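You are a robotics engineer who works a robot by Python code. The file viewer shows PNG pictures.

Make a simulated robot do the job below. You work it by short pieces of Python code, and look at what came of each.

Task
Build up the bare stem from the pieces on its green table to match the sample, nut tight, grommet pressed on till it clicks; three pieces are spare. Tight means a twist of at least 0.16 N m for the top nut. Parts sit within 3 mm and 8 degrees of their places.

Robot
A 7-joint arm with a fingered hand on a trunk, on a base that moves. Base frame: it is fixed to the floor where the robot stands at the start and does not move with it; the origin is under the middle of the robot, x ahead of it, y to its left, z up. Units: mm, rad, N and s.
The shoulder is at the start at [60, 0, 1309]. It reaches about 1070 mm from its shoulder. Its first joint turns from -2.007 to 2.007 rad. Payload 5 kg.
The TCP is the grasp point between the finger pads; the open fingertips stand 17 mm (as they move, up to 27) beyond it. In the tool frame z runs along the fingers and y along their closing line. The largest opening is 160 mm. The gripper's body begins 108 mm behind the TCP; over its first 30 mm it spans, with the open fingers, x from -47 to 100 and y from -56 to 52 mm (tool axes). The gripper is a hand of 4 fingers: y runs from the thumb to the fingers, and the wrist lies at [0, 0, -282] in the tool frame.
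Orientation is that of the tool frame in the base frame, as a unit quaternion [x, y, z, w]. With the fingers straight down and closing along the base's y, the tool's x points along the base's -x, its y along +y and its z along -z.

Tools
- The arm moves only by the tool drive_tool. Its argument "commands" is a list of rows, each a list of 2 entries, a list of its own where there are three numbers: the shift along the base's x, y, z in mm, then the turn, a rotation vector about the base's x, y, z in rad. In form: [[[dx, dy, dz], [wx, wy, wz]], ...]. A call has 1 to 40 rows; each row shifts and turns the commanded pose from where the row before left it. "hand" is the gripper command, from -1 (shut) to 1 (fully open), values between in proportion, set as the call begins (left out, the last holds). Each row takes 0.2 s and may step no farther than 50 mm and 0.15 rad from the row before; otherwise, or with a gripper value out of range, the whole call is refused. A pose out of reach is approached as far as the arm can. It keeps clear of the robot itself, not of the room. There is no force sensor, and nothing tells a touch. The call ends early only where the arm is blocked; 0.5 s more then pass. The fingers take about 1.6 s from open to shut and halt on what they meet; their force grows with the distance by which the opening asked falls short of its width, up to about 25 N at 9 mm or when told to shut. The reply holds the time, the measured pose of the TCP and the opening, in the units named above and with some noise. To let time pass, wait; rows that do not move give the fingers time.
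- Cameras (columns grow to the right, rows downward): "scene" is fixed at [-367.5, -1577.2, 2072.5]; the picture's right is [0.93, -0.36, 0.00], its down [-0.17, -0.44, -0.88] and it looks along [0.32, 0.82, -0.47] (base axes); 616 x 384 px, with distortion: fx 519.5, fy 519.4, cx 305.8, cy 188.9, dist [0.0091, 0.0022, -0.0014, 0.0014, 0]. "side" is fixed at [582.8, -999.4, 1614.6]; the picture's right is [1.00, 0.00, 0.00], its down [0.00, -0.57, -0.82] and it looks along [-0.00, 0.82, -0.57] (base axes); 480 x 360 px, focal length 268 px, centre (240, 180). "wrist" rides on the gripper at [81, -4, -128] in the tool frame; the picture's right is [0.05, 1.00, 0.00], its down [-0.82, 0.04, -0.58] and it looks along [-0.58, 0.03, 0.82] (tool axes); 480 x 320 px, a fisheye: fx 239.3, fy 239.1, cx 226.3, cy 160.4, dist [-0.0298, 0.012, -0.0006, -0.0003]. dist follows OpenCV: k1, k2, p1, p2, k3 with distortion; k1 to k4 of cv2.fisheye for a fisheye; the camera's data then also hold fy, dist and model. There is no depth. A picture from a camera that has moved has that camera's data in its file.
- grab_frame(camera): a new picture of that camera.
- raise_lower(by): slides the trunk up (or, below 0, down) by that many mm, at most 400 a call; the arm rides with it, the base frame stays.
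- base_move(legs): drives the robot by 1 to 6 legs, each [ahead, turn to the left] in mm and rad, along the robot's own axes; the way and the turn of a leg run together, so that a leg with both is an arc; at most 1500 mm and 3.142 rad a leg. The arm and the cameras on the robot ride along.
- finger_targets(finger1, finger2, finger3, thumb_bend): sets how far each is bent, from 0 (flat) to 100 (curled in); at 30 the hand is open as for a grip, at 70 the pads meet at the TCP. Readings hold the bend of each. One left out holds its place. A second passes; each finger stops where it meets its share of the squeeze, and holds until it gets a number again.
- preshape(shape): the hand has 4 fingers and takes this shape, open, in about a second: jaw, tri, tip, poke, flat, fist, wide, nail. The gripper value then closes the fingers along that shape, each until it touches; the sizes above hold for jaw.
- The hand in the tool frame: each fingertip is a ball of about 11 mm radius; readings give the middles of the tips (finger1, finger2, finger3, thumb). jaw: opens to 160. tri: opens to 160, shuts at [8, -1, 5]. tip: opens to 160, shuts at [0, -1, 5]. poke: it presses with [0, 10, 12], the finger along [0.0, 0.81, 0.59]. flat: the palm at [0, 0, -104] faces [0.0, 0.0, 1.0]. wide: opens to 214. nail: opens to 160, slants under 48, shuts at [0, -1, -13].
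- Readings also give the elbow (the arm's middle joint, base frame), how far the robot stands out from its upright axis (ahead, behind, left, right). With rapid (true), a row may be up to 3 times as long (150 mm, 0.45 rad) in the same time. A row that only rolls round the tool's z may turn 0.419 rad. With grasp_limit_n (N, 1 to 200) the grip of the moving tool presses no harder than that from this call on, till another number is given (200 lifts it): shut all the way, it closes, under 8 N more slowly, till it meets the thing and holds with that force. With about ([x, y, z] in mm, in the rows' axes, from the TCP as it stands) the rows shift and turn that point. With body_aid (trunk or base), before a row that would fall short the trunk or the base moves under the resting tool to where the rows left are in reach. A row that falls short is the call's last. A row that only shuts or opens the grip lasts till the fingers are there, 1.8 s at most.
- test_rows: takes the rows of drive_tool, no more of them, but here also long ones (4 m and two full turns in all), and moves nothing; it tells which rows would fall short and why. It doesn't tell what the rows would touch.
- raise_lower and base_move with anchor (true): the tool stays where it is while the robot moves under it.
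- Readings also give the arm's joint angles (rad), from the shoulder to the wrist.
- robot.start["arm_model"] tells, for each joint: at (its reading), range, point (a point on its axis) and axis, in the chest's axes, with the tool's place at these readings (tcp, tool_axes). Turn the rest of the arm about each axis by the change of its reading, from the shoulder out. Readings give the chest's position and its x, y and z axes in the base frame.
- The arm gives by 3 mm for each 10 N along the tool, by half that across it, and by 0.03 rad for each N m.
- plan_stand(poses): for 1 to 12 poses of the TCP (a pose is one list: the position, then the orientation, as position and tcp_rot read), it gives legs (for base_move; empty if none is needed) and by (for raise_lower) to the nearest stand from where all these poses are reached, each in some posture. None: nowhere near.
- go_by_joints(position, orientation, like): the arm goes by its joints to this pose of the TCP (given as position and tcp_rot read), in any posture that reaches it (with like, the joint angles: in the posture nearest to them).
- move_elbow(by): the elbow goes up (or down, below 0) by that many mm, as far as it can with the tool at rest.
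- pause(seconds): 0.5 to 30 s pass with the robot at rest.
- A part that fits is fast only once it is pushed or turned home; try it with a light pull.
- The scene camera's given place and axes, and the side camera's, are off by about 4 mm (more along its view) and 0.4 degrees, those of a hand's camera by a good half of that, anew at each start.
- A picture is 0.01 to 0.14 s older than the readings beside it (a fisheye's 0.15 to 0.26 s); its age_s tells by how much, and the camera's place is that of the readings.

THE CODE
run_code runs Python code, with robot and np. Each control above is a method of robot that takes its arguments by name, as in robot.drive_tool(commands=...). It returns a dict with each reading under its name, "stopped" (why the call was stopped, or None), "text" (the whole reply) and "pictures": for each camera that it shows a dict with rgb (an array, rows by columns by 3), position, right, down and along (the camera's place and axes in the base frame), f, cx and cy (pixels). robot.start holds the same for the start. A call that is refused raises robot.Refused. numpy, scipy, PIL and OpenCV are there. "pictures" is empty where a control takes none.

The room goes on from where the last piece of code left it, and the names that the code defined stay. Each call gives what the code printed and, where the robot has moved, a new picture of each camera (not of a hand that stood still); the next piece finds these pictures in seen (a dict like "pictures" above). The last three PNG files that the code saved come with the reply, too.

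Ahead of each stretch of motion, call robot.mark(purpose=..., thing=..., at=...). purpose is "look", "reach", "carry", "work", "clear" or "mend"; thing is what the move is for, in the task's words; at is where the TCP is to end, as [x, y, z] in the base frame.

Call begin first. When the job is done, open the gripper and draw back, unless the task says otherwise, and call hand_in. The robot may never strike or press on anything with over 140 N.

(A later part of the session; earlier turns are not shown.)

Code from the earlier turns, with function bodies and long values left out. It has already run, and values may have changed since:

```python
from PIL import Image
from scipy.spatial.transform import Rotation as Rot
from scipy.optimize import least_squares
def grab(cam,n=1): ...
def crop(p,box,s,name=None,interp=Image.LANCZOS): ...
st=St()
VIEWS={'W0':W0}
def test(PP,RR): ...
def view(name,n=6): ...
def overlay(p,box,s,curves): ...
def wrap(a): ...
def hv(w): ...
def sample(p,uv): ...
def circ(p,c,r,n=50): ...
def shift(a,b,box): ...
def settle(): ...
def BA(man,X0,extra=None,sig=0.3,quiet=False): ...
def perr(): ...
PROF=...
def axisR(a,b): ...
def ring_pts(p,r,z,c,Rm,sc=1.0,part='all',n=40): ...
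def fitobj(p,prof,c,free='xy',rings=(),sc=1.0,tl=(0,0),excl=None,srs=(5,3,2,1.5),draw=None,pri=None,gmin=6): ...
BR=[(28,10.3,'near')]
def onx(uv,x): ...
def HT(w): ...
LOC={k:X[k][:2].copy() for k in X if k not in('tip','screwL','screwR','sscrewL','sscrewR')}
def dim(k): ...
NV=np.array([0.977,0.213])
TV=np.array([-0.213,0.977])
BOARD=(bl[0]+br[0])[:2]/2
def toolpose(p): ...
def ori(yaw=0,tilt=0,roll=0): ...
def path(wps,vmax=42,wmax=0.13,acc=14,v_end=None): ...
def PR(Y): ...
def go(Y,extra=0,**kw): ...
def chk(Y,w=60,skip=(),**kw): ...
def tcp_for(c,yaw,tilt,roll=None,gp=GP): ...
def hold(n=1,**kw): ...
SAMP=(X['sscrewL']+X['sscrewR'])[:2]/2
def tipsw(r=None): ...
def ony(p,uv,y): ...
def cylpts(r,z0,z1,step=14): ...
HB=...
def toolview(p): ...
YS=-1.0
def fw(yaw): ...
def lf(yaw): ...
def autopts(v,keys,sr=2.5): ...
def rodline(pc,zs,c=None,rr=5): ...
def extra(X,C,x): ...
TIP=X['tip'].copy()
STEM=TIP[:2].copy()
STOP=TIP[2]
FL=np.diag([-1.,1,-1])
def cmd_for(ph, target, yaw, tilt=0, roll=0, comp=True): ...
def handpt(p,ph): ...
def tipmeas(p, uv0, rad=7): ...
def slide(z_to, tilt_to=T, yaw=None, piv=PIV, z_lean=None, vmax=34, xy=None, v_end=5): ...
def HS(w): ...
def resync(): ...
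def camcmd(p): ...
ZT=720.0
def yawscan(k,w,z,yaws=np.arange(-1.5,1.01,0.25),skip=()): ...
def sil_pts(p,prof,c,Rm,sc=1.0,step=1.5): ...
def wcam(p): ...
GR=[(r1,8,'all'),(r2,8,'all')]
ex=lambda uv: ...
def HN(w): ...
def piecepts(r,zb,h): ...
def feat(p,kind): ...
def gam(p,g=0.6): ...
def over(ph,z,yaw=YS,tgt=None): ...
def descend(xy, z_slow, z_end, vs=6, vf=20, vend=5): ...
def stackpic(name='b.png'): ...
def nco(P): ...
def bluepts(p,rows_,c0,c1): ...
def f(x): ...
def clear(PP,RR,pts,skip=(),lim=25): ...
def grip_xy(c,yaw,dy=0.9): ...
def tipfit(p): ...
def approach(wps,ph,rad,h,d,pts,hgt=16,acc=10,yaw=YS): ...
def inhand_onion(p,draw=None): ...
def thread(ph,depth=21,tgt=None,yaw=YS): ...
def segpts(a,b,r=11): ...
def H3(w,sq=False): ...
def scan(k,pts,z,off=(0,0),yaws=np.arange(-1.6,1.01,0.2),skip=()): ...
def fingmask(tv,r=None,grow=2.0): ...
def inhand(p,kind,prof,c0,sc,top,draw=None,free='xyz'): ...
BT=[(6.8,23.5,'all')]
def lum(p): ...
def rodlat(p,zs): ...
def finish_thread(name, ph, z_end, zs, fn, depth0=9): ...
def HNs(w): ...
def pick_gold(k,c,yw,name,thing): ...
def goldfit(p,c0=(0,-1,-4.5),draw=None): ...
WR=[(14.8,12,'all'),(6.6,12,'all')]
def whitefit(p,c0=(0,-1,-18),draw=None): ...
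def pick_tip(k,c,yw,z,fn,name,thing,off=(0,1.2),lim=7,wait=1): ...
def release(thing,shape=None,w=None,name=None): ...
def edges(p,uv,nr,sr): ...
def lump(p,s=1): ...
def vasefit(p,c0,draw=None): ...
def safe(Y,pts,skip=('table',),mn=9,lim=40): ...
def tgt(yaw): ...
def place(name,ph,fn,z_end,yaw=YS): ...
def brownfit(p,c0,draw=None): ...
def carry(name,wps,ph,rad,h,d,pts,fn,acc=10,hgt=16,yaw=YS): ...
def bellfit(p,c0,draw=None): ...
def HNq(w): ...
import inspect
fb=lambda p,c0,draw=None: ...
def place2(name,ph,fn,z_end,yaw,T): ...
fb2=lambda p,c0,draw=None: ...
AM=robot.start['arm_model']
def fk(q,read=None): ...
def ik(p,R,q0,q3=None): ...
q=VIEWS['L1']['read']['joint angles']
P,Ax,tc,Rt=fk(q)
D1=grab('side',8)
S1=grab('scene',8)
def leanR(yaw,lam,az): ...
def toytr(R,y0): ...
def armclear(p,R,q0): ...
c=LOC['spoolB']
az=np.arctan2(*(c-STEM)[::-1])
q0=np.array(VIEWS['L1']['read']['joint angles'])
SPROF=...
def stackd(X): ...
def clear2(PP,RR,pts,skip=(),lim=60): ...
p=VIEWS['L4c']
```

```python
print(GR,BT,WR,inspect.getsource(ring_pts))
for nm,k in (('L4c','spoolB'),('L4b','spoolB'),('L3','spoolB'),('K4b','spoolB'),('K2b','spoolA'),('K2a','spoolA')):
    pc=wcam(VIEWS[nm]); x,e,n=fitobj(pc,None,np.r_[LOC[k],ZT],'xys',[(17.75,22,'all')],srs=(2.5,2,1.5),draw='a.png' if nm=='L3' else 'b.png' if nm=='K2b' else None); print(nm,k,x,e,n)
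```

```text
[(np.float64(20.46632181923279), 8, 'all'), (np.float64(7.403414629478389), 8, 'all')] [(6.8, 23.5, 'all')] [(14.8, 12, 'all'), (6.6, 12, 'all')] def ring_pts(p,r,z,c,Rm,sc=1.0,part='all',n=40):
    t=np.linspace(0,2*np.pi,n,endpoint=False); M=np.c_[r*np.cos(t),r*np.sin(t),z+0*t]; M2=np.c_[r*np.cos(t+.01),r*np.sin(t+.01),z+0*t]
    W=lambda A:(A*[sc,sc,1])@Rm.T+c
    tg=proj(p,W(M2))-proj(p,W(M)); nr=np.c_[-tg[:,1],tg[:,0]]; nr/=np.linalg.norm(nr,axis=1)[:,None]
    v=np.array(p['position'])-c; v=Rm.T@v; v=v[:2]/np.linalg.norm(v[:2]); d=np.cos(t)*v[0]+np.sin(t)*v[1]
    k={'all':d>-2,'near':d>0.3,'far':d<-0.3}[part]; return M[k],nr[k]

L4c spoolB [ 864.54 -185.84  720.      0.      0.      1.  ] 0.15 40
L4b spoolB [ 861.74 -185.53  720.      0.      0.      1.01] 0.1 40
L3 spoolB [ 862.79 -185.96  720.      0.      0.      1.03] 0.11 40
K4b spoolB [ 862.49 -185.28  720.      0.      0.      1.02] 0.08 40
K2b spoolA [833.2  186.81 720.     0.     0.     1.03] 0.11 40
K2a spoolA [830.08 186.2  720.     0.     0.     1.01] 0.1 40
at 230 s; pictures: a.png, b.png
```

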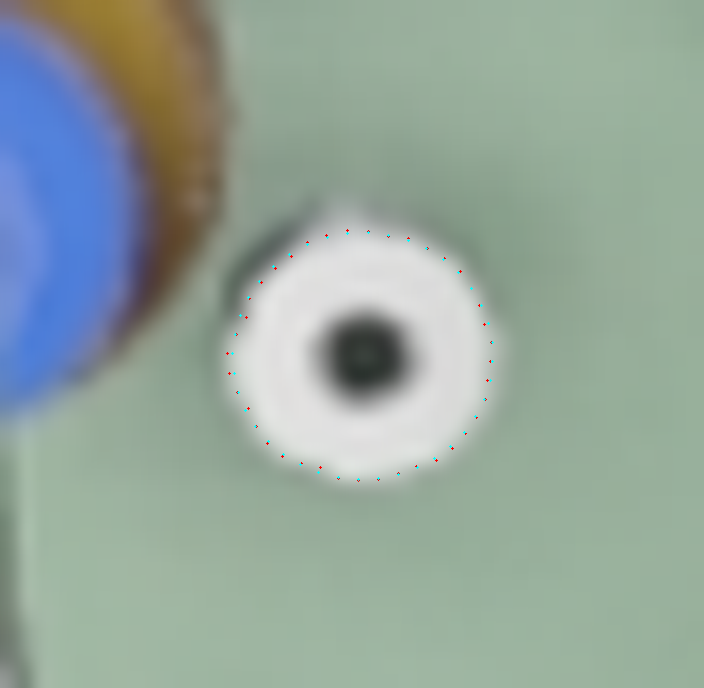

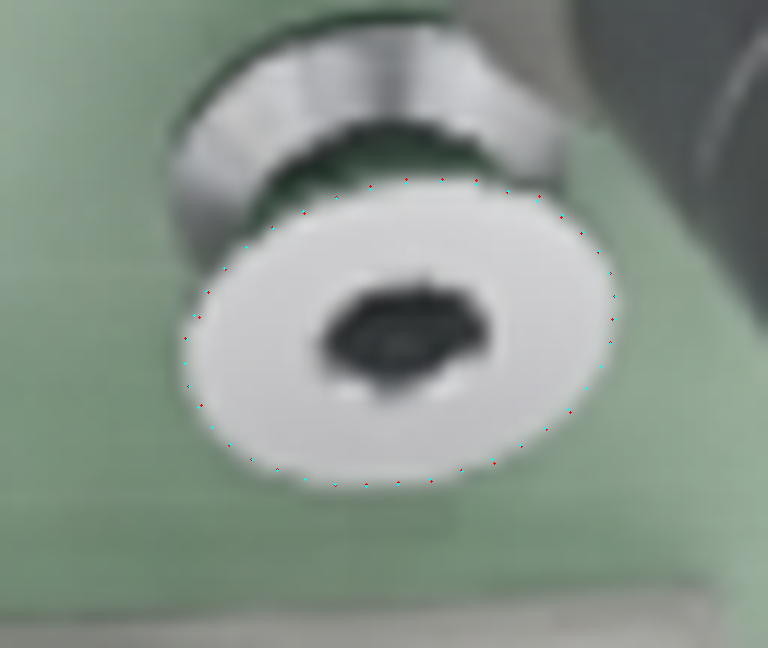

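```python
release('brass disc',shape='tri',name='L5')
LOC['spoolB']=np.array([863.0,-185.7]); c=LOC['spoolB']; u=np.r_[(c-STEM)/np.linalg.norm(c-STEM),0]; az=np.arctan2(u[1],u[0])
yw=-0.9; Rg=leanR(yw,0.04,az); ytr=toytr(Rg,yw); print(ytr)
g=np.r_[c+11*fw(yw)[:2]+1.2*lf(yw)[:2],738.0]
Y=path([(st.p+48*fw(YS)+10*lf(YS),-0.98,0,0),(np.r_[g[:2],1012]+16*u,ytr[0]-0.03,ytr[1],ytr[2]),(np.r_[g[:2],860]+14*u,ytr[0]-0.02,ytr[1],ytr[2]),(np.r_[g[:2],776]+2*u,*ytr)],vmax=40,acc=12)
print(Y.round(2))
PP,RR=PR(Y)
for i,(p_,R) in enumerate(zip(PP,RR)):
    w=max(50,160-22*max(i-1,0)); print(i,w,clear2([p_],[R],H3(w),skip=('spoolB','table'),lim=25),armclear(p_,R,q0)[0]['arm_rod'])
print(clear2([g],[Rg],H3(50),skip=('spoolB','table'),lim=25)); test(PP,RR)
```

```text
t 230.7 pos [772.2, -169.8, 1035.9] err [-0.1  0.6  0.9] roterr [ 2. -1. -8.] w 158.1 stop None q [-0.567, 0.433, -0.541, 2.323, 0.337, 0.565, -1.028] trunk [-920.0, 70.0]
[-0.9  -0.03 -0.03]
[[ 772.35 -170.39 1035.     -1.      0.      0.  ]
 [ 775.78 -176.1  1035.     -1.      0.      0.  ]
 [ 785.65 -190.79 1035.     -0.99    0.      0.  ]
 [ 809.02 -205.35 1034.96   -0.98   -0.     -0.  ]
 [ 846.17 -201.93 1029.82   -0.96   -0.01   -0.01]
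 [ 882.15 -196.84 1017.7    -0.93   -0.03   -0.02]
 [ 886.41 -195.98  981.05   -0.93   -0.03   -0.03]
 [ 886.03 -195.93  942.58   -0.92   -0.03   -0.03]
 [ 885.49 -195.89  904.11   -0.92   -0.03   -0.03]
 [ 884.74 -195.81  865.64   -0.92   -0.03   -0.03]
 [ 881.87 -195.35  828.1    -0.91   -0.03   -0.03]
 [ 877.23 -194.6   799.76   -0.91   -0.03   -0.03]
 [ 873.97 -194.08  782.45   -0.9    -0.03   -0.03]
 [ 872.75 -193.89  776.     -0.9    -0.03   -0.03]]
0 160 ({'stack': 20}, array([   0.,    0., -104.])) 150
1 160 ({'stack': 20}, array([  12.,    0., -104.])) 150
2 138 ({'stack': 20}, array([  24.,    0., -104.])) 150
3 116 ({'stack': 20}, array([  47.,  -11., -104.])) 155
4 94 ({'stack': 26}, array([  65.,  -22., -108.])) 160
5 72 ({'stack': 49}, array([  90.,  -22., -108.])) 167
6 50 ({'stack': 52}, array([  90.,  -22., -108.])) 141
7 50 ({'stack': 51}, array([  90.,  -22., -108.])) 113
8 50 ({'stack': 36}, array([  90.,  -22., -108.])) 91
9 50 ({'stack': 35}, array([  90.,  -22., -136.])) 76
10 50 ({'stack': 25}, array([  90.,  -22., -108.])) 63
11 50 ({'stack': 22}, array([  90.,  -22., -136.])) 53
12 50 ({'stack': 20}, array([  90.,  -22., -150.])) 47
13 50 ({'hub': 23, 'stack': 20}, array([  90.,  -22., -150.])) 45
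({'hub': 13, 'black': 18, 'stack': 18}, array([  77.,  -22., -108.]))
13 rows: every row is in reach
at 231 s; pictures: scene, wrist, side, b.png
```

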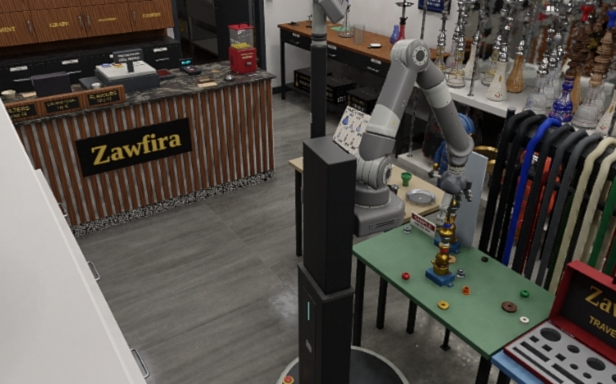

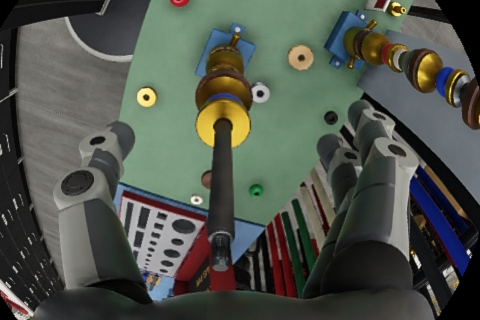

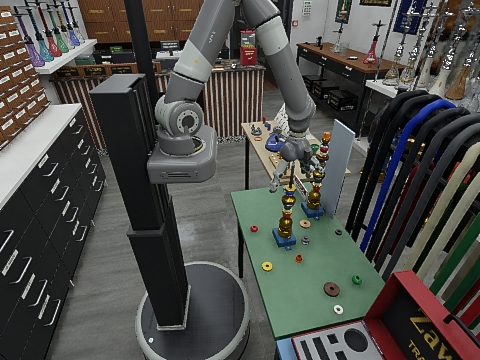

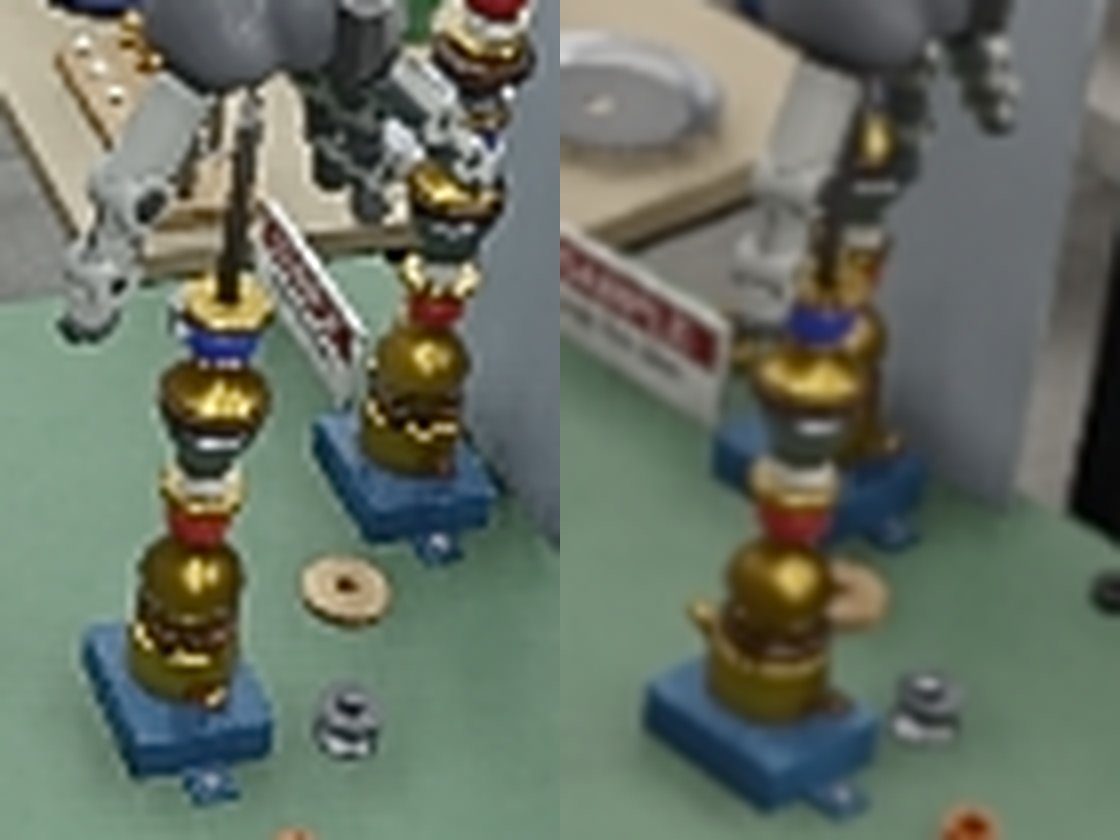

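```python
robot.mark(purpose="reach",thing="chrome spool",at=g.round().tolist())
r=go(Y,extra=2,hand=hv(50)); p=view('M1',8); print(r['fingertips'])
SR=[(17.9,22,'all')]
pc=wcam(p); x,e,n=fitobj(pc,None,np.r_[LOC['spoolB'],ZT],'xys',SR,srs=(2.5,2,1.5),draw='a.png'); print(x,e,n)
D1=grab('side',8); S1=grab('scene',8)
a=crop(gam(D1,0.8),(262,150,362,275),6); b=crop(gam(S1,0.8),(415,185,515,310),6); im=Image.new('RGB',(1200,750)); im.paste(a,(0,0)); im.paste(b,(600,0)); im.save('b.png')
```

```text
t 233.8 pos [872.3, -194.3, 777.4] err [-0.5 -0.4  1.4] roterr [ 0.  2. -7.] w 50.8 stop None q [-0.171, 1.166, -0.202, 1.775, 0.588, 0.367, -1.286] trunk [-920.0, 70.0]
[[29.9, 34.8, 6.3], [-0.2, 35.1, 6.1], [-29.8, 124.0, -14.0], [-0.7, -37.5, 4.2]]
[ 863.45 -186.68  720.      0.      0.      1.01] 0.12 40
at 234 s; pictures: scene, wrist, side, a.png, b.png
```

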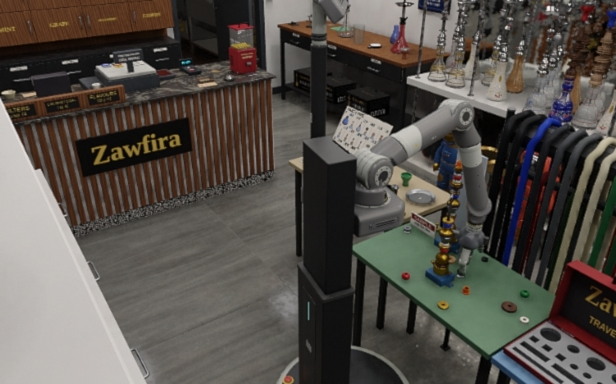

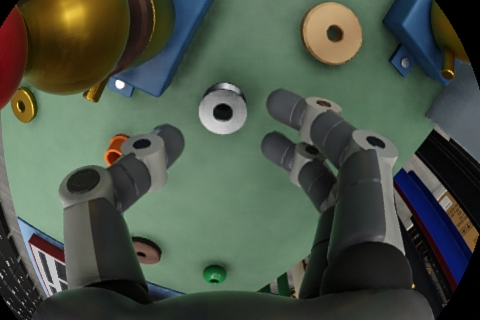

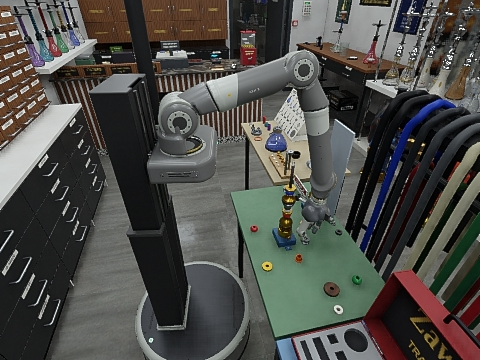

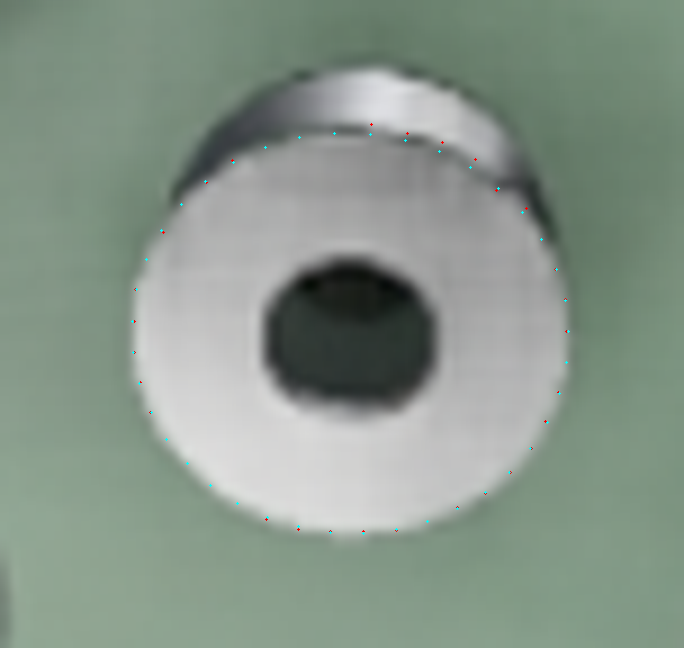

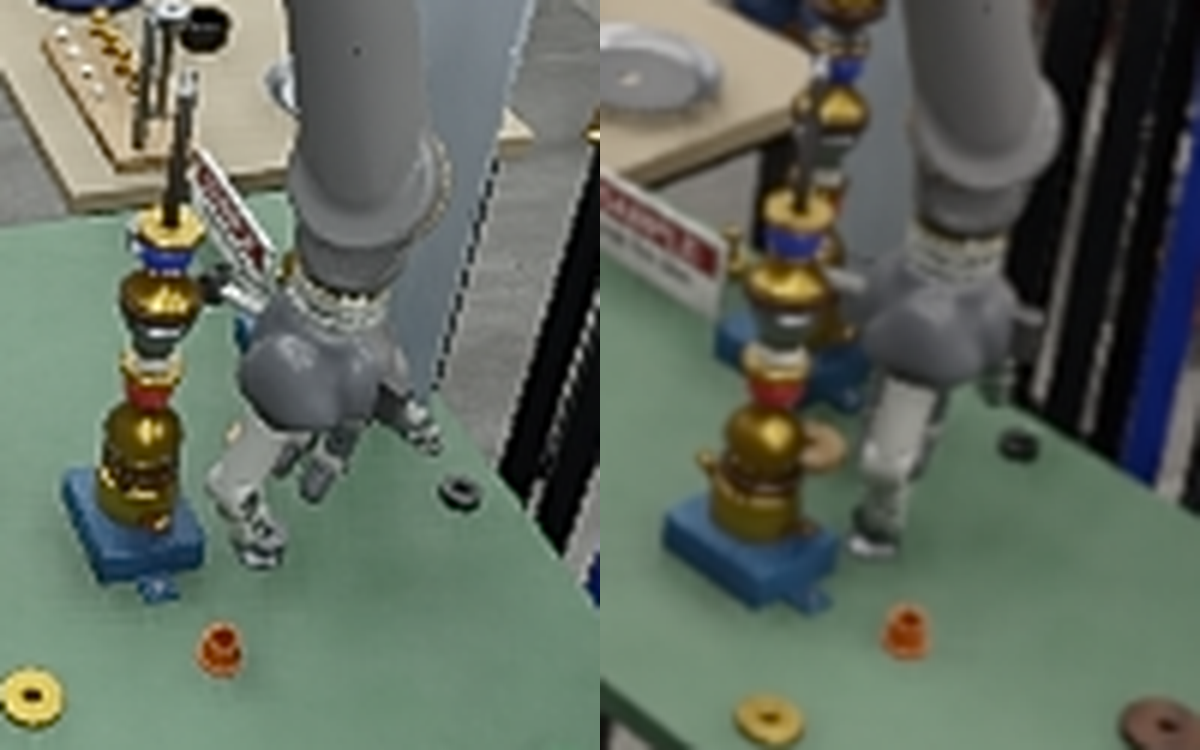

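```python
def spoolfit(p,c0,draw=None,free='xyz'):
    tv=toolview(p); fm=fingmask(tv,p['read']); a,e,n=fitobj(tv,None,c0,free,[(18.05,22,'all'),(6.85,22,'all')],excl=fm,srs=(4,3,2,1.5),draw=draw)
    b,e2,n2=fitobj(tv,None,a[:3],'xy',[(18.05,1.0,'near')],excl=fm,srs=(3,2,1.5))
    print('spool',a[:3],e,n,'bottom offset',(b[:2]-a[:2]).round(2),e2,n2); return a[:3]
c=np.array([863.4,-186.7]); g=np.r_[c+11*fw(yw)[:2]+1.2*lf(yw)[:2],738.3]
r=go(path([(g+[0,0,16],*ytr),(g,*ytr)],acc=14,v_end=6),extra=1)
p=view('M2a',4); c0=FL@Rg.inv().apply(np.r_[c,ZT]-g); print(c0); x0=spoolfit(p,c0,'a.png')
if np.linalg.norm(x0[:2]-c0[:2])<3:
    r=hold(1,hand=-1,grasp_limit_n=7); print(r['fingertips'])
    r=hold(1); print(r['fingertips'])
    robot.mark(purpose="carry",thing="chrome spool",at=[777,-180,1036])
    r=go(path([(st.p+[0,0,40]+2*u,*ytr)],acc=8),extra=1); print(r['fingertips']); p=view('M2b',6)
    ph=spoolfit(p,c0,'a.png'); LOC.pop('spoolB')
```

```text
t 235.3 pos [871.1, -193.5, 738.5] err [-0.1  1.1  0.2] roterr [-2.  3. -9.] w 50.7 stop None q [-0.145, 1.251, -0.171, 1.714, 0.6, 0.325, -1.279] trunk [-920.0, 70.0]
[-10.45  -0.7  -18.64]
spool [-12.99  -1.31 -16.05] 0.53 80 bottom offset [2.09 0.1 ] 0.18 16
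t 237.0 pos [870.9, -193.5, 738.3] err [-0.3  1.1  0. ] roterr [ 0.  2. -7.] w 21.3 stop None q [-0.145, 1.251, -0.171, 1.714, 0.599, 0.325, -1.279] trunk [-920.0, 70.0]
[[29.2, 18.6, 6.1], [0.5, 21.8, 6.3], [-29.8, 124.0, -14.0], [-0.1, -24.4, 4.3]]
t 237.7 pos [871.1, -193.3, 738.2] err [-0.1  1.3 -0.1] roterr [ 0.  2. -7.] w 18.9 stop None q [-0.145, 1.253, -0.171, 1.712, 0.599, 0.325, -1.279] trunk [-920.0, 70.0]
[[30.4, 16.1, 5.5], [-0.9, 20.4, 5.8], [-30.9, 105.6, -0.1], [0.2, -21.9, 3.0]]
t 239.2 pos [872.9, -194.8, 778.1] err [-0.3  0.1 -0.2] roterr [-1. -0. -7.] w 18.5 stop None q [-0.175, 1.157, -0.208, 1.782, 0.602, 0.368, -1.3] trunk [-920.0, 70.0]
[[30.4, 16.1, 5.5], [-0.9, 20.4, 5.8], [-29.9, 108.0, -1.8], [0.2, -21.9, 3.0]]
spool [-16.49   0.74 -12.57] 0.49 53 bottom offset [ 2.1  -1.24] 0.28 10
at 239 s; pictures: scene, wrist, side, a.png
```

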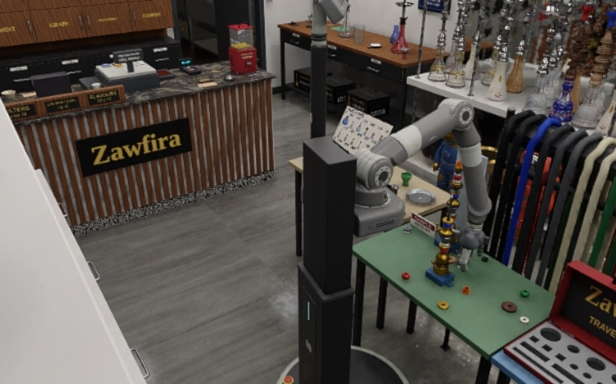

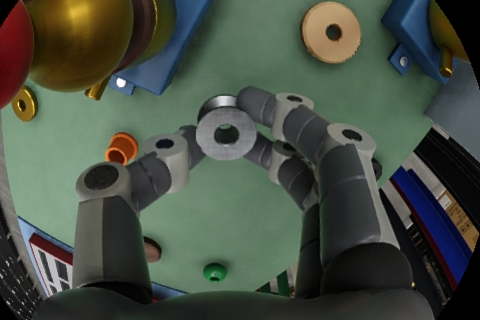

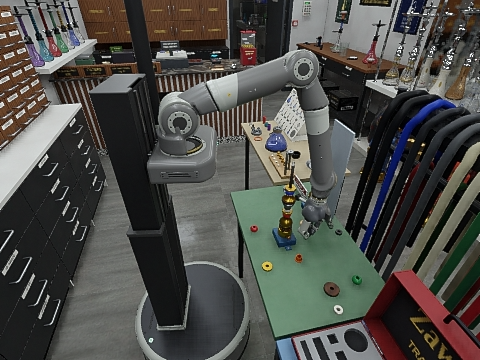

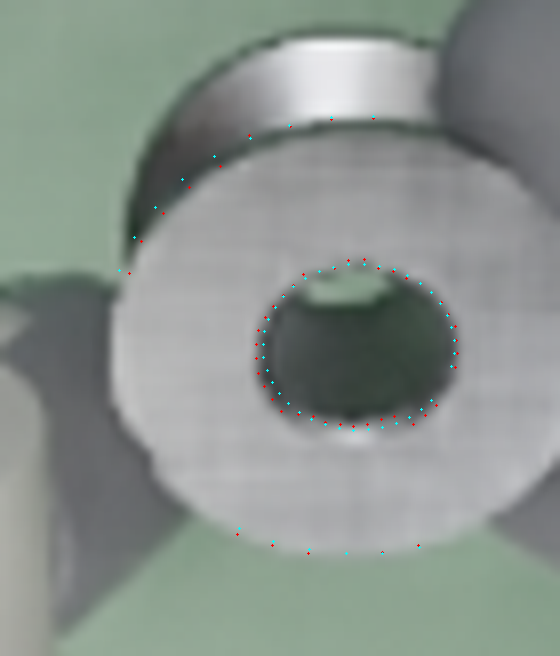

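```python
for nm in ('M1','M2a'):
    pc=wcam(VIEWS[nm])
    for rg in ([(18,22,'all')],[(7.4,22,'all')],[(18,1,'near')]):
        x,e,n=fitobj(pc,None,np.r_[c,ZT],'xys' if rg[0][2]=='all' else 'xy',rg,srs=(2.5,2,1.5)); d=x[:3]-np.r_[c,ZT]; print(nm,rg,round(d@fw(yw),2),round(d@lf(yw),2),round(x[5]*rg[0][0],2),e,n)
p=VIEWS['M2b']; tv=toolview(p)
def ex(uv): return (uv[:,0]>236)&(uv[:,1]<122)
x,e,n=fitobj(tv,None,[-13,0.5,-17],'xyzab',[(18.1,22,'all'),(7.3,22,'all'),(18.1,1,'near')],excl=ex,srs=(3,2,1.5),draw='a.png'); print(x,e,n)
x,e,n=fitobj(tv,None,[-13,0.5,-17],'xyz',[(18.1,22,'all')],excl=ex,srs=(3,2,1.5)); print(x,e,n)
```

```text
M1 [(18, 22, 'all')] 0.01 0.05 18.12 0.12 40
M1 [(7.4, 22, 'all')] 0.01 0.07 7.4 0.15 40
M1 [(18, 1, 'near')] 0.49 -0.19 18.0 0.15 17
M2a [(18, 22, 'all')] -0.05 -0.36 18.03 0.11 40
M2a [(7.4, 22, 'all')] -0.11 -0.31 7.42 0.1 40
M2a [(18, 1, 'near')] 0.48 -0.53 18.0 0.22 16
[-12.76  -0.72 -16.38  -0.06  -0.05   1.  ] 0.31 87
[-13.31   0.47 -16.72   0.     0.     1.  ] 0.21 35
at 239 s; pictures: a.png
```

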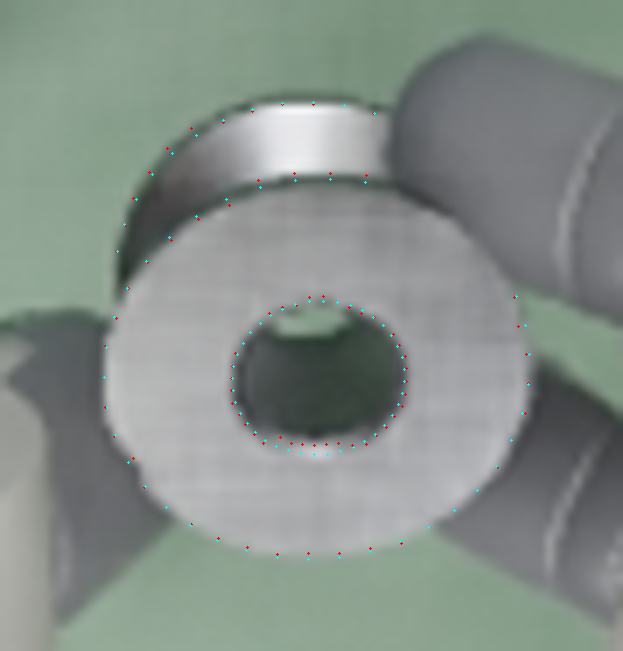

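```python
def over2(ph,z,o,T): return np.r_[T[:2],z]-ori(*o).apply(FL@np.array(ph,float))
def thread2(ph,depth,T,o):
    g=over2(ph,STOP-depth,o,T); d=st.p-g; d[2]=0; d/=np.linalg.norm(d)
    A=path([(g+3*d+[0,0,depth+10],*o),(g+[0,0,depth+4],*o)],vmax=20,acc=10,v_end=25)
    n=int(np.ceil((depth+4)/6)); B=np.array([np.r_[g+[0,0,(depth+4)*(1-(i+1)/n)],o] for i in range(n)])
    return np.vstack([A,B])
def spoolfit(p,c0,draw=None,tl=(0,0)):
    tv=toolview(p); ex=lambda uv:(uv[:,0]>236)&(uv[:,1]<122)
    t,e,n=fitobj(tv,None,c0,'xyz',[(18.08,22,'all')],excl=ex,srs=(3,2,1.5),tl=tl,draw=draw)
    b,e2,n2=fitobj(tv,None,t[:3],'xy',[(18.0,1.6,'near')],excl=ex,srs=(3,2,1.5),tl=tl)
    print('spool',t[:3],e,n,'bottom offset',(b[:2]-t[:2]).round(2),e2,n2); return t[:3]
tl=(-0.055,-0.02); ph=spoolfit(VIEWS['M2b'],[-12.9,-0.7,-16.6],tl=tl)
o=(YS,-0.02,0.055); T=tgt(YS)-0.5*fw(YS)+0.6*lf(YS)
e=over2(ph,STOP+16,o,T)+27*fw(YS)
Y=path([(np.r_[g[:2],860]+14*u,*ytr),(np.r_[g[:2],1020]+8*u+[0,-3,0],-0.95,-0.03,0),([838,-207,1128],-0.99,-0.02,0.04),(e,*o)],vmax=42,acc=10)
PP,RR=PR(Y); pts=np.vstack([H3(19,True),piecepts(18,ph[2],22)+[-ph[0],ph[1],0]])
print(clear2(PP,RR,pts,skip=('table',),lim=30), min(armclear(p_,R,q0)[0]['arm_rod'] for p_,R in zip(PP[:6],RR[:6])))
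d=clear2(PP,RR,pts,skip=('table',),lim=30)[0]
if min(d.values())>=12 and test(PP,RR):
    r=go(Y,extra=2); p=view('M3',8); x2=spoolfit(p,ph,'a.png',tl); tm,e_=tipfit(p); dt=tm-T; print('tip',dt@fw(YS),dt@lf(YS),e_)
    Image.fromarray(overlay(gam(p),(160,60,290,200),6,[(circ(wcam(p),TIP,3),(255,0,0)),(circ(wcam(p),tm,3),(0,255,255))])).save('c.png')
```

```text
spool [-13.4   -0.56 -16.19] 0.2 35 bottom offset [ 0.16 -0.23] 0.22 12
({'stack': 16}, array([31., -5., 16.])) 46
14 rows: every row is in reach
t 242.6 pos [791.9, -205.4, 1151.8] err [-1.  -0.5  0.6] roterr [ 4. -1. -9.] w 18.5 stop None q [-0.555, 0.159, -0.646, 2.248, -0.007, 0.862, -0.99] trunk [-920.0, 70.0]
spool [-13.48  -0.58 -15.89] 0.19 35 bottom offset [ 0.13 -0.26] 0.31 12
tip 0.5116052628236376 0.26277325321356565 0.54
at 243 s; pictures: scene, wrist, side, a.png, c.png
```

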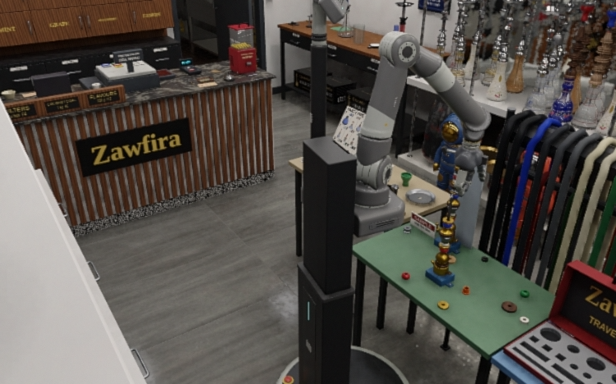

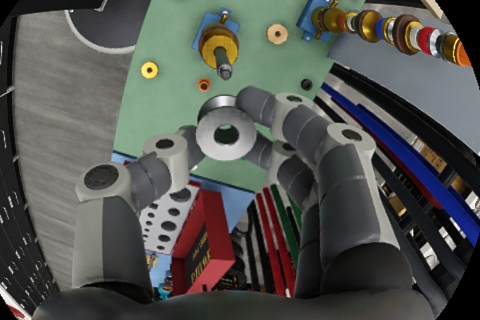

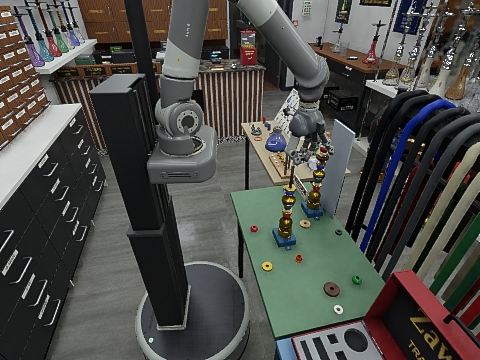

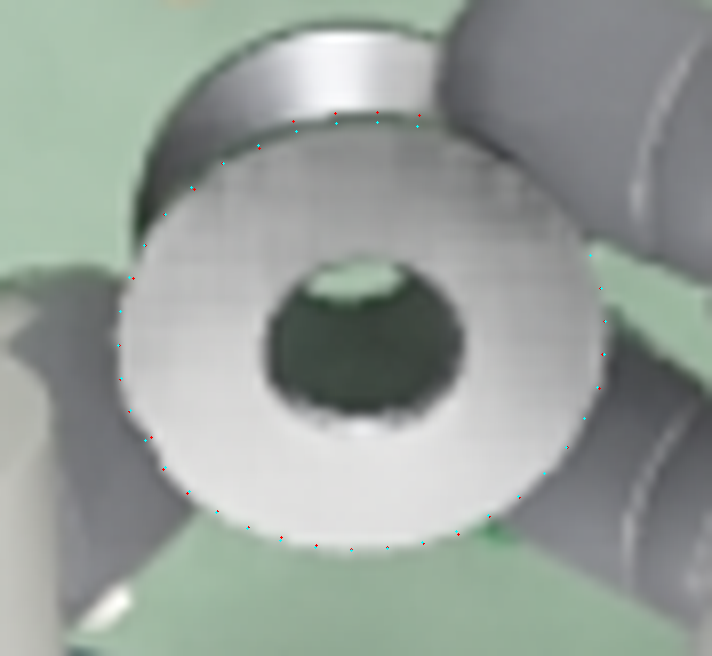

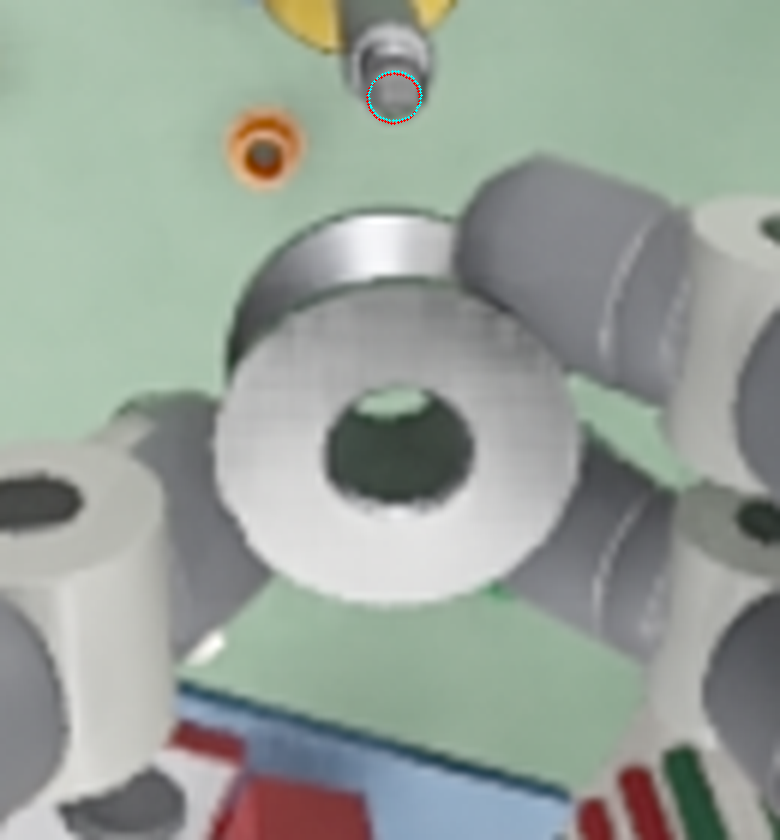

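```python
def place3(name,ph,fn,z_end,o,T,depth=21):
    r=go(thread2(ph,depth,T,o),extra=1); p=view(name+'b',6); x2=fn(p,ph)
    ok=(not r['stopped']) and x2[2]-ph[2]<3.5 and perr()[2]<2.3; print('free',ok)
    crop(gam(p),(160,60,290,200),6,'a.png')
    if ok and z_end<st.p[2]-0.5: r=go(descend(st.p[:2],st.p[2],z_end,vf=18)); ok=not r['stopped']; view(name+'c',1)
    return ok
ph=np.array([-13.3,-0.7,-16.2]); T=tgt(YS)-0.2*fw(YS)+0.6*lf(YS)
ok=place3('M4',ph,lambda p,c:spoolfit(p,c,None,tl),1030,o,T); print(ok)
```

```text
t 244.5 pos [777.7, -183.0, 1115.5] err [-0.8 -0.7  1.3] roterr [ 4. -1. -9.] w 18.5 stop None q [-0.607, 0.215, -0.644, 2.316, 0.112, 0.738, -0.976] trunk [-920.0, 70.0]
spool [-13.33  -0.59 -16.05] 0.2 35 bottom offset [ 0.05 -0.1 ] 0.11 12
free True
t 246.1 pos [777.7, -182.3, 1030.2] err [-0.8 -0.   0.2] roterr [ 4. -1. -9.] w 18.5 stop None q [-0.428, 0.419, -0.459, 2.346, 0.44, 0.506, -1.161] trunk [-920.0, 70.0]
True
at 246 s; pictures: scene, wrist, side, a.png
```

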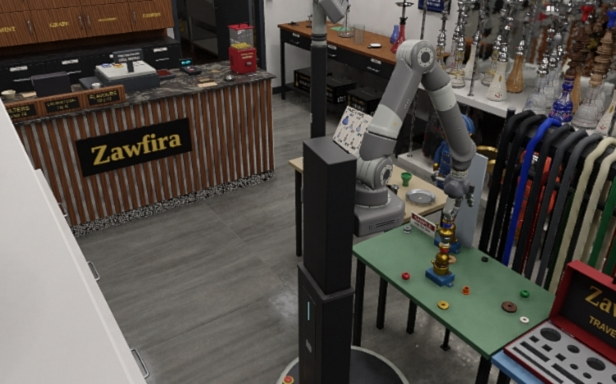

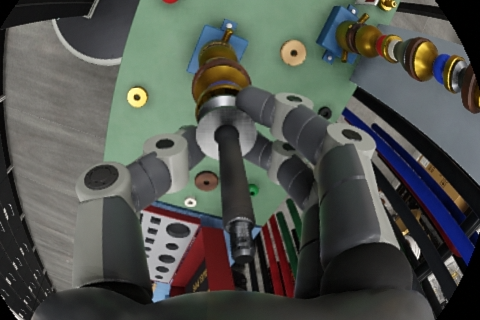

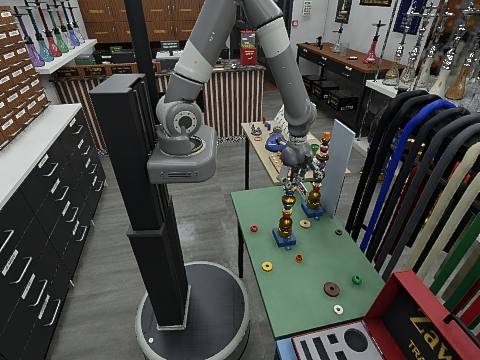

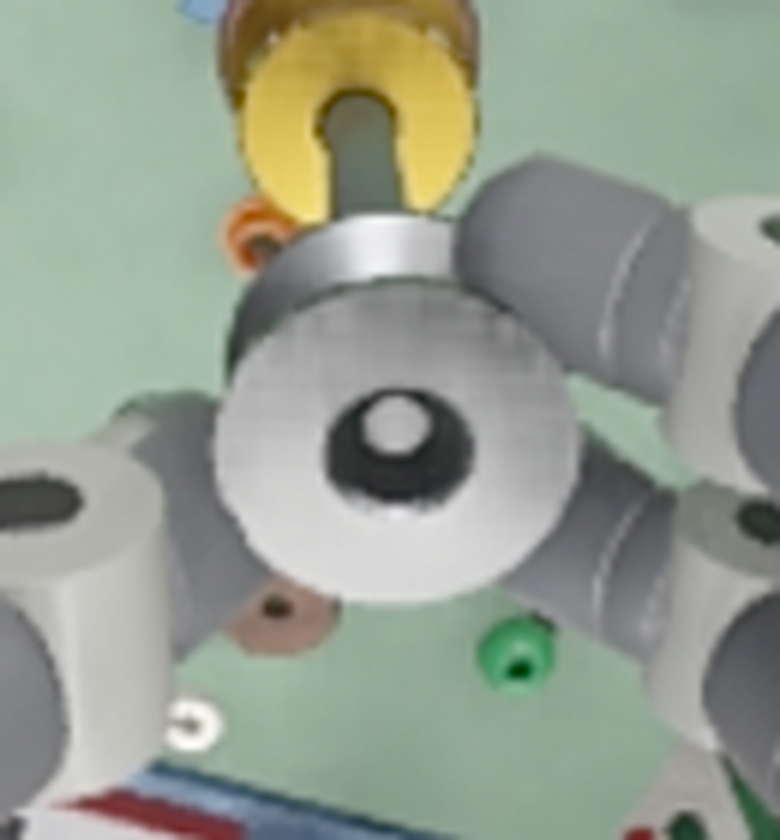

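```python
release('chrome spool',w=76,name='M5'); st.stack=1028; SPROF[-1:]=[(1006,1028,18),(1028,1119,6)]
for k,v in VIEWS.items():
    if v.get('read') and v['read']['shape']=='tri' and v['read']['grip_width']>45 and v['cmd'][0][2]<800: print(k,v['cmd'][0].round(1),v['read']['grip_width'],v['read']['fingertips'])
scan('brownC',H3(76,True),738,off=(8,1.2),yaws=np.arange(-2.0,0.5,0.2))
```

```text
t 247.7 pos [777.8, -182.3, 1030.2] err [-0.7 -0.   0.2] roterr [ 4. -1. -9.] w 75.2 stop None q [-0.428, 0.419, -0.459, 2.346, 0.44, 0.506, -1.161] trunk [-920.0, 70.0]
C5 [1030.8 -243.   778. ] 78.2 [[29.7, 48.2, 6.0], [0.2, 48.4, 6.2], [-30.0, 124.6, -15.1], [0.5, -53.1, 3.9]]
C6 [1031.3 -242.8  738.6] 48.2 [[29.3, 27.3, 6.0], [-0.3, 35.8, 7.4], [-30.0, 124.6, -15.1], [-0.1, -39.7, 3.5]]
E1 [628.7 -26.8 778. ] 53.3 [[30.8, 36.7, 7.8], [0.0, 37.4, 6.0], [-29.7, 121.7, -12.6], [0.0, -39.0, 4.0]]
E2 [628.7 -26.5 738.3] 53.0 [[30.7, 37.1, 6.0], [0.0, 37.4, 6.0], [-29.7, 121.7, -12.6], [0.0, -39.0, 4.0]]
H1 [ 687.6 -225.3  795. ] 65.9 [[30.3, 44.1, 7.8], [0.3, 42.9, 6.6], [-29.5, 123.2, -13.4], [0.7, -46.1, 4.5]]
H2a [ 687.3 -224.7  752.6] 65.9 [[30.3, 44.1, 7.8], [0.3, 42.9, 6.6], [-29.5, 123.2, -13.4], [0.7, -46.1, 4.5]]
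I1 [706.6   4.5 775. ] 73.0 [[29.6, 46.6, 6.5], [-0.3, 47.5, 7.3], [-30.6, 125.0, -14.6], [0.2, -48.9, 4.4]]
I2a [707.3   3.4 737.7] 73.0 [[29.6, 46.6, 6.5], [-0.3, 47.5, 7.3], [-30.6, 125.0, -14.6], [0.2, -48.9, 4.4]]
I2b [707.3   3.4 777.7] 45.8 [[30.3, 31.3, 6.6], [0.0, 37.3, 5.8], [-29.5, 95.3, 3.7], [0.5, -35.4, 3.5]]
K1 [755.8 122.6 778. ] 54.6 [[29.4, 36.9, 6.0], [0.0, 37.5, 6.3], [-30.8, 124.1, -13.5], [-0.3, -40.0, 3.1]]
K2a [756.8 123.4 738.3] 54.6 [[29.4, 36.9, 6.0], [0.0, 37.5, 6.3], [-30.0, 121.4, -12.9], [-0.3, -40.0, 3.1]]
M1 [ 872.8 -193.9  776. ] 50.8 [[29.9, 34.8, 6.3], [-0.2, 35.1, 6.1], [-29.8, 124.0, -14.0], [-0.7, -37.5, 4.2]]
M2a [ 871.2 -194.6  738.3] 50.7 [[29.9, 34.8, 6.3], [-0.2, 35.1, 6.1], [-29.8, 124.0, -14.0], [-0.7, -37.5, 4.2]]
brownC -2.0:30green -1.8:20green -1.6:16green -1.4:18green -1.2:10green -1.0:0green -0.8:0green -0.6:0green -0.4:5whiteB -0.2:2whiteB -0.0:3whiteB 0.2:8whiteB 0.4:17whiteB
at 248 s; pictures: scene, wrist, side, b.png
```

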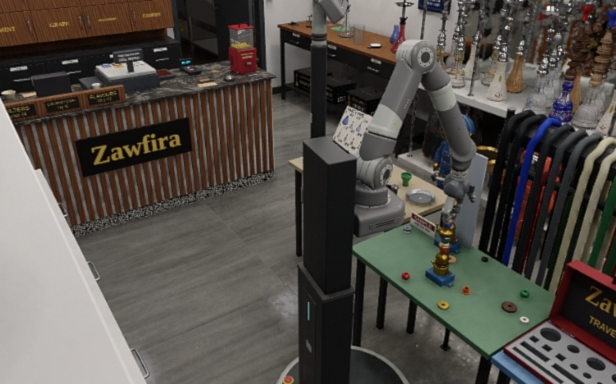

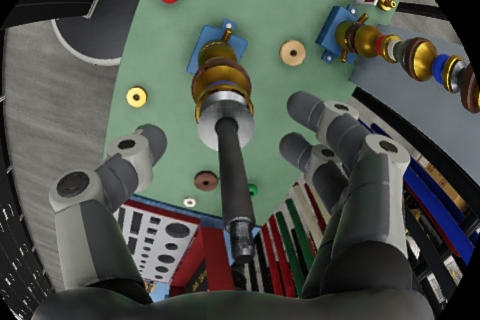

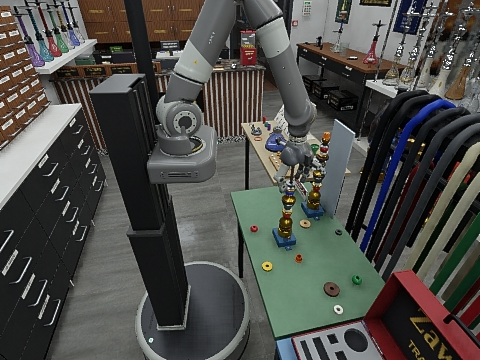

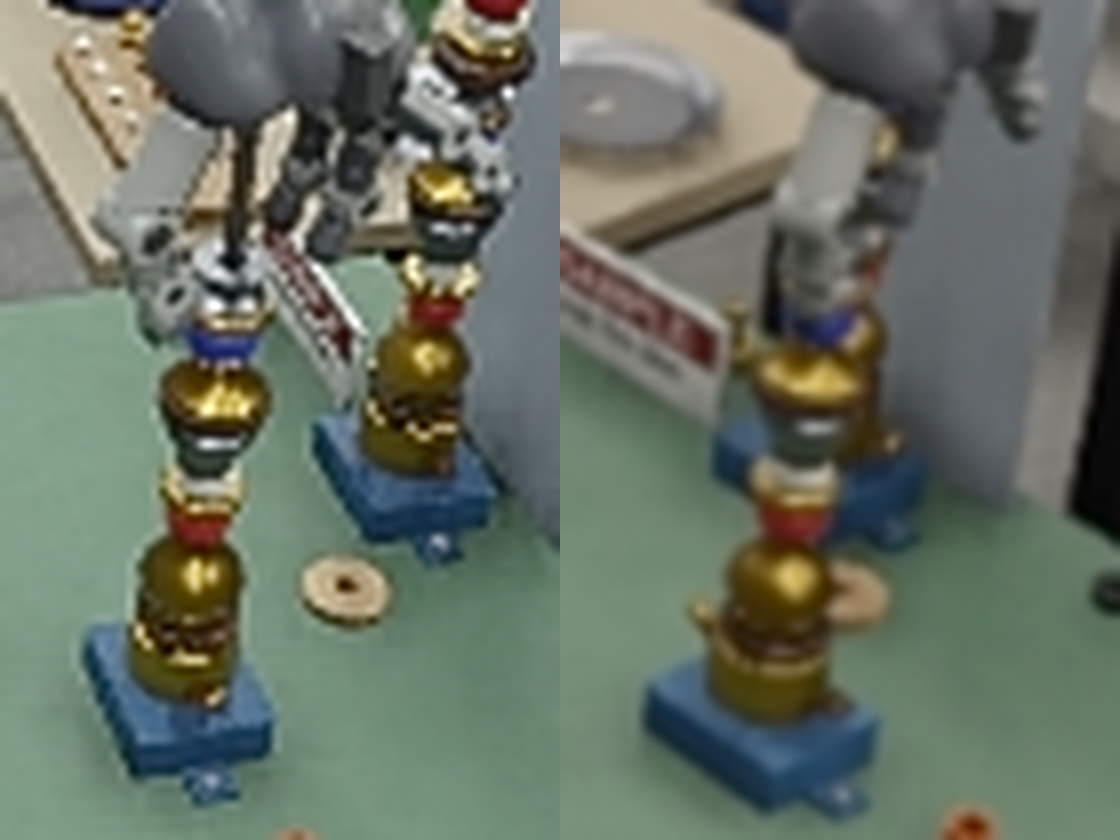

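```python
brownfit(VIEWS['I2a'],(-8,-1,-18)); brownfit(VIEWS['I2b'],(-8,-1,-18))
yw=-1.45; c=LOC['brownC']; g=np.r_[c+8*fw(yw)[:2]+1.2*lf(yw)[:2],737.7]
Y=path([(st.p+80*fw(YS),-1.05,0,0.02),(np.r_[g[:2]+[-22,45],940],-1.33,0,0),(np.r_[g[:2],775],yw,0,0)],vmax=44,acc=12)
print(clear2(*PR(Y),H3(76),skip=('table',),lim=30))
if test(*PR(Y)) and min(clear2(*PR(Y),H3(76),skip=('table',),lim=30)[0].values())>=9:
    robot.mark(purpose="reach",thing="wooden disc",at=g.round().tolist())
    r=go(Y,extra=2); p=view('N1',8); pc=wcam(p)
    x,e,n=fitobj(pc,PROF['brown'],np.r_[c,ZT],'xy',BR,draw='a.png'); print(x,e,n)
```

```text
brown [ -9.3   -1.37 -17.1 ] 0.15 [ -9.11  -1.39 -17.4   -0.01  -0.01]
brown [ -9.32   1.18 -17.44] 0.19 [ -8.99   1.12 -17.96  -0.01  -0.02]
({'stack': 15}, array([  12.,    0., -104.]))
14 rows: every row is in reach
t 251.0 pos [915.5, -431.9, 775.1] err [-0.1  0.   0.1] roterr [  4.  -1. -10.] w 75.3 stop None q [0.162, 1.279, -0.37, 1.511, 0.654, 0.588, -1.229] trunk [-920.0, 70.0]
[ 913.03 -421.58  720.      0.      0.      1.  ] 0.22 148
at 251 s; pictures: scene, wrist, side, a.png
```

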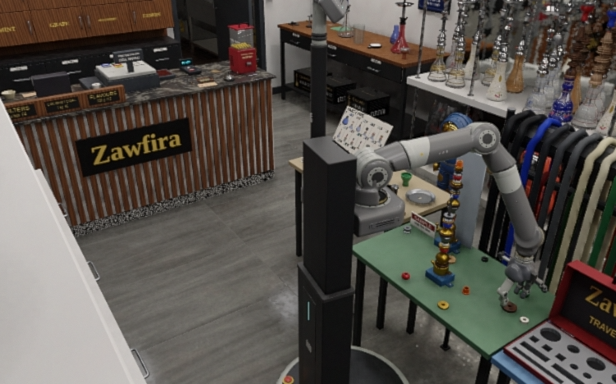

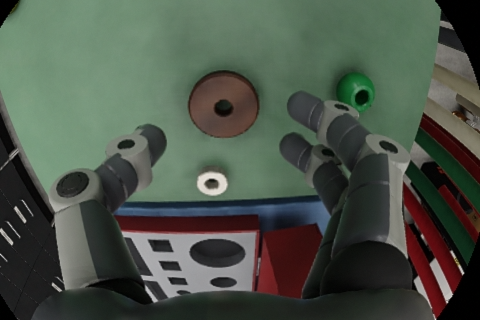

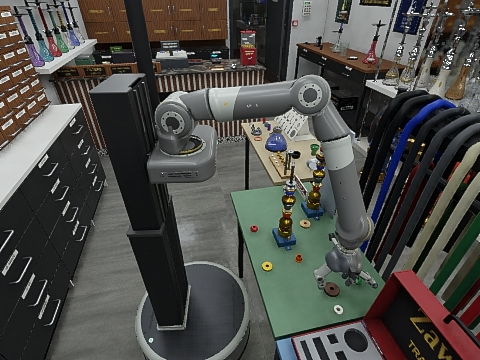

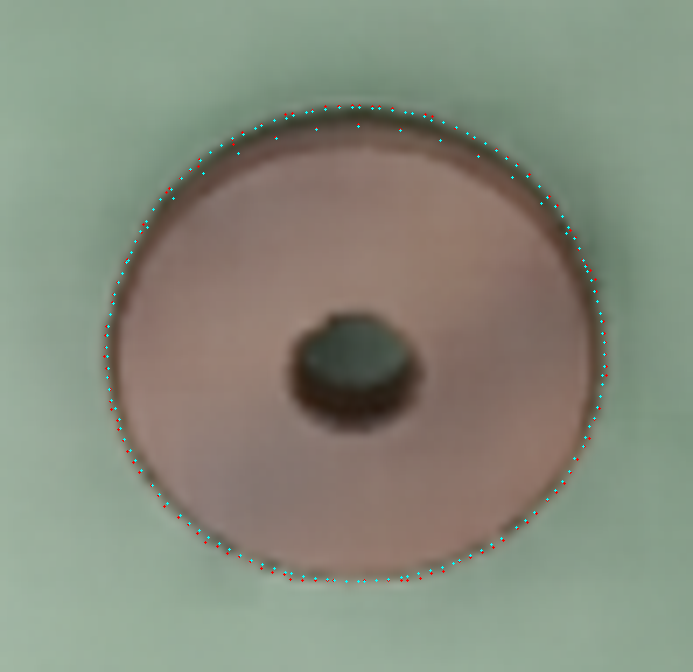

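```python
print(fitobj(pc,PROF['brown'],x[:3],'xyz',BR)[0], fitobj(wcam(VIEWS['I1']),PROF['brown'],[699,2,720],'xyz',BR)[0])
xw=fitobj(lum(pc),None,np.r_[LOC['whiteB'],ZT],'xy',WR)[0]; print('white',xw[:2]); LOC['whiteB']=xw[:2]
ph=pick_tip('brownC',[913.0,-421.6],yw,737.5,brownfit,'N2','wooden disc',off=(9,1.2),lim=7,wait=2); print(ph)
```

```text
[ 912.98 -421.2   721.2     0.      0.      1.  ] [700.98  -1.05 722.02   0.     0.     1.  ]
white [ 914.96 -500.19]
t 252.4 pos [914.7, -431.6, 737.4] err [-0.6 -1.2 -0.1] roterr [ 3. -5. -8.] w 75.0 stop None q [0.171, 1.367, -0.358, 1.445, 0.695, 0.564, -1.236] trunk [-920.0, 70.0]
brown [ -8.82  -1.41 -16.9 ] 0.14 [ -8.62  -1.42 -17.21  -0.    -0.02]
t 253.3 pos [915.0, -431.5, 737.5] err [-0.3 -1.1  0. ] roterr [  5.  -7. -10.] w 58.6 stop None q [0.173, 1.365, -0.356, 1.447, 0.696, 0.56, -1.237] trunk [-920.0, 70.0]
[[30.0, 39.9, 6.5], [0.4, 40.8, 6.4], [-29.5, 124.6, -14.8], [-1.3, -40.5, 3.6]]
t 254.2 pos [915.2, -429.9, 739.2] err [-0.1  0.5  1.7] roterr [  6.  -8. -10.] w 48.2 stop None q [0.173, 1.363, -0.354, 1.449, 0.698, 0.559, -1.239] trunk [-920.0, 70.0]
[[29.8, 29.9, 6.3], [-0.5, 38.0, 6.9], [-29.5, 124.6, -14.8], [0.1, -37.5, 4.2]]
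t 255.6 pos [914.9, -431.0, 777.1] err [-0.4 -0.6 -0.4] roterr [ 3. -3. -8.] w 45.9 stop None q [0.155, 1.274, -0.374, 1.522, 0.665, 0.586, -1.234] trunk [-920.0, 70.0]
[[29.8, 29.9, 6.3], [0.7, 35.6, 6.0], [-30.4, 94.8, 3.8], [0.3, -35.6, 4.6]]
brown [ -9.11   0.37 -16.87] 0.15 [ -8.81   0.33 -17.36  -0.01  -0.02]
[ -9.11   0.37 -16.87]
at 256 s; pictures: scene, wrist, side, a.png
```

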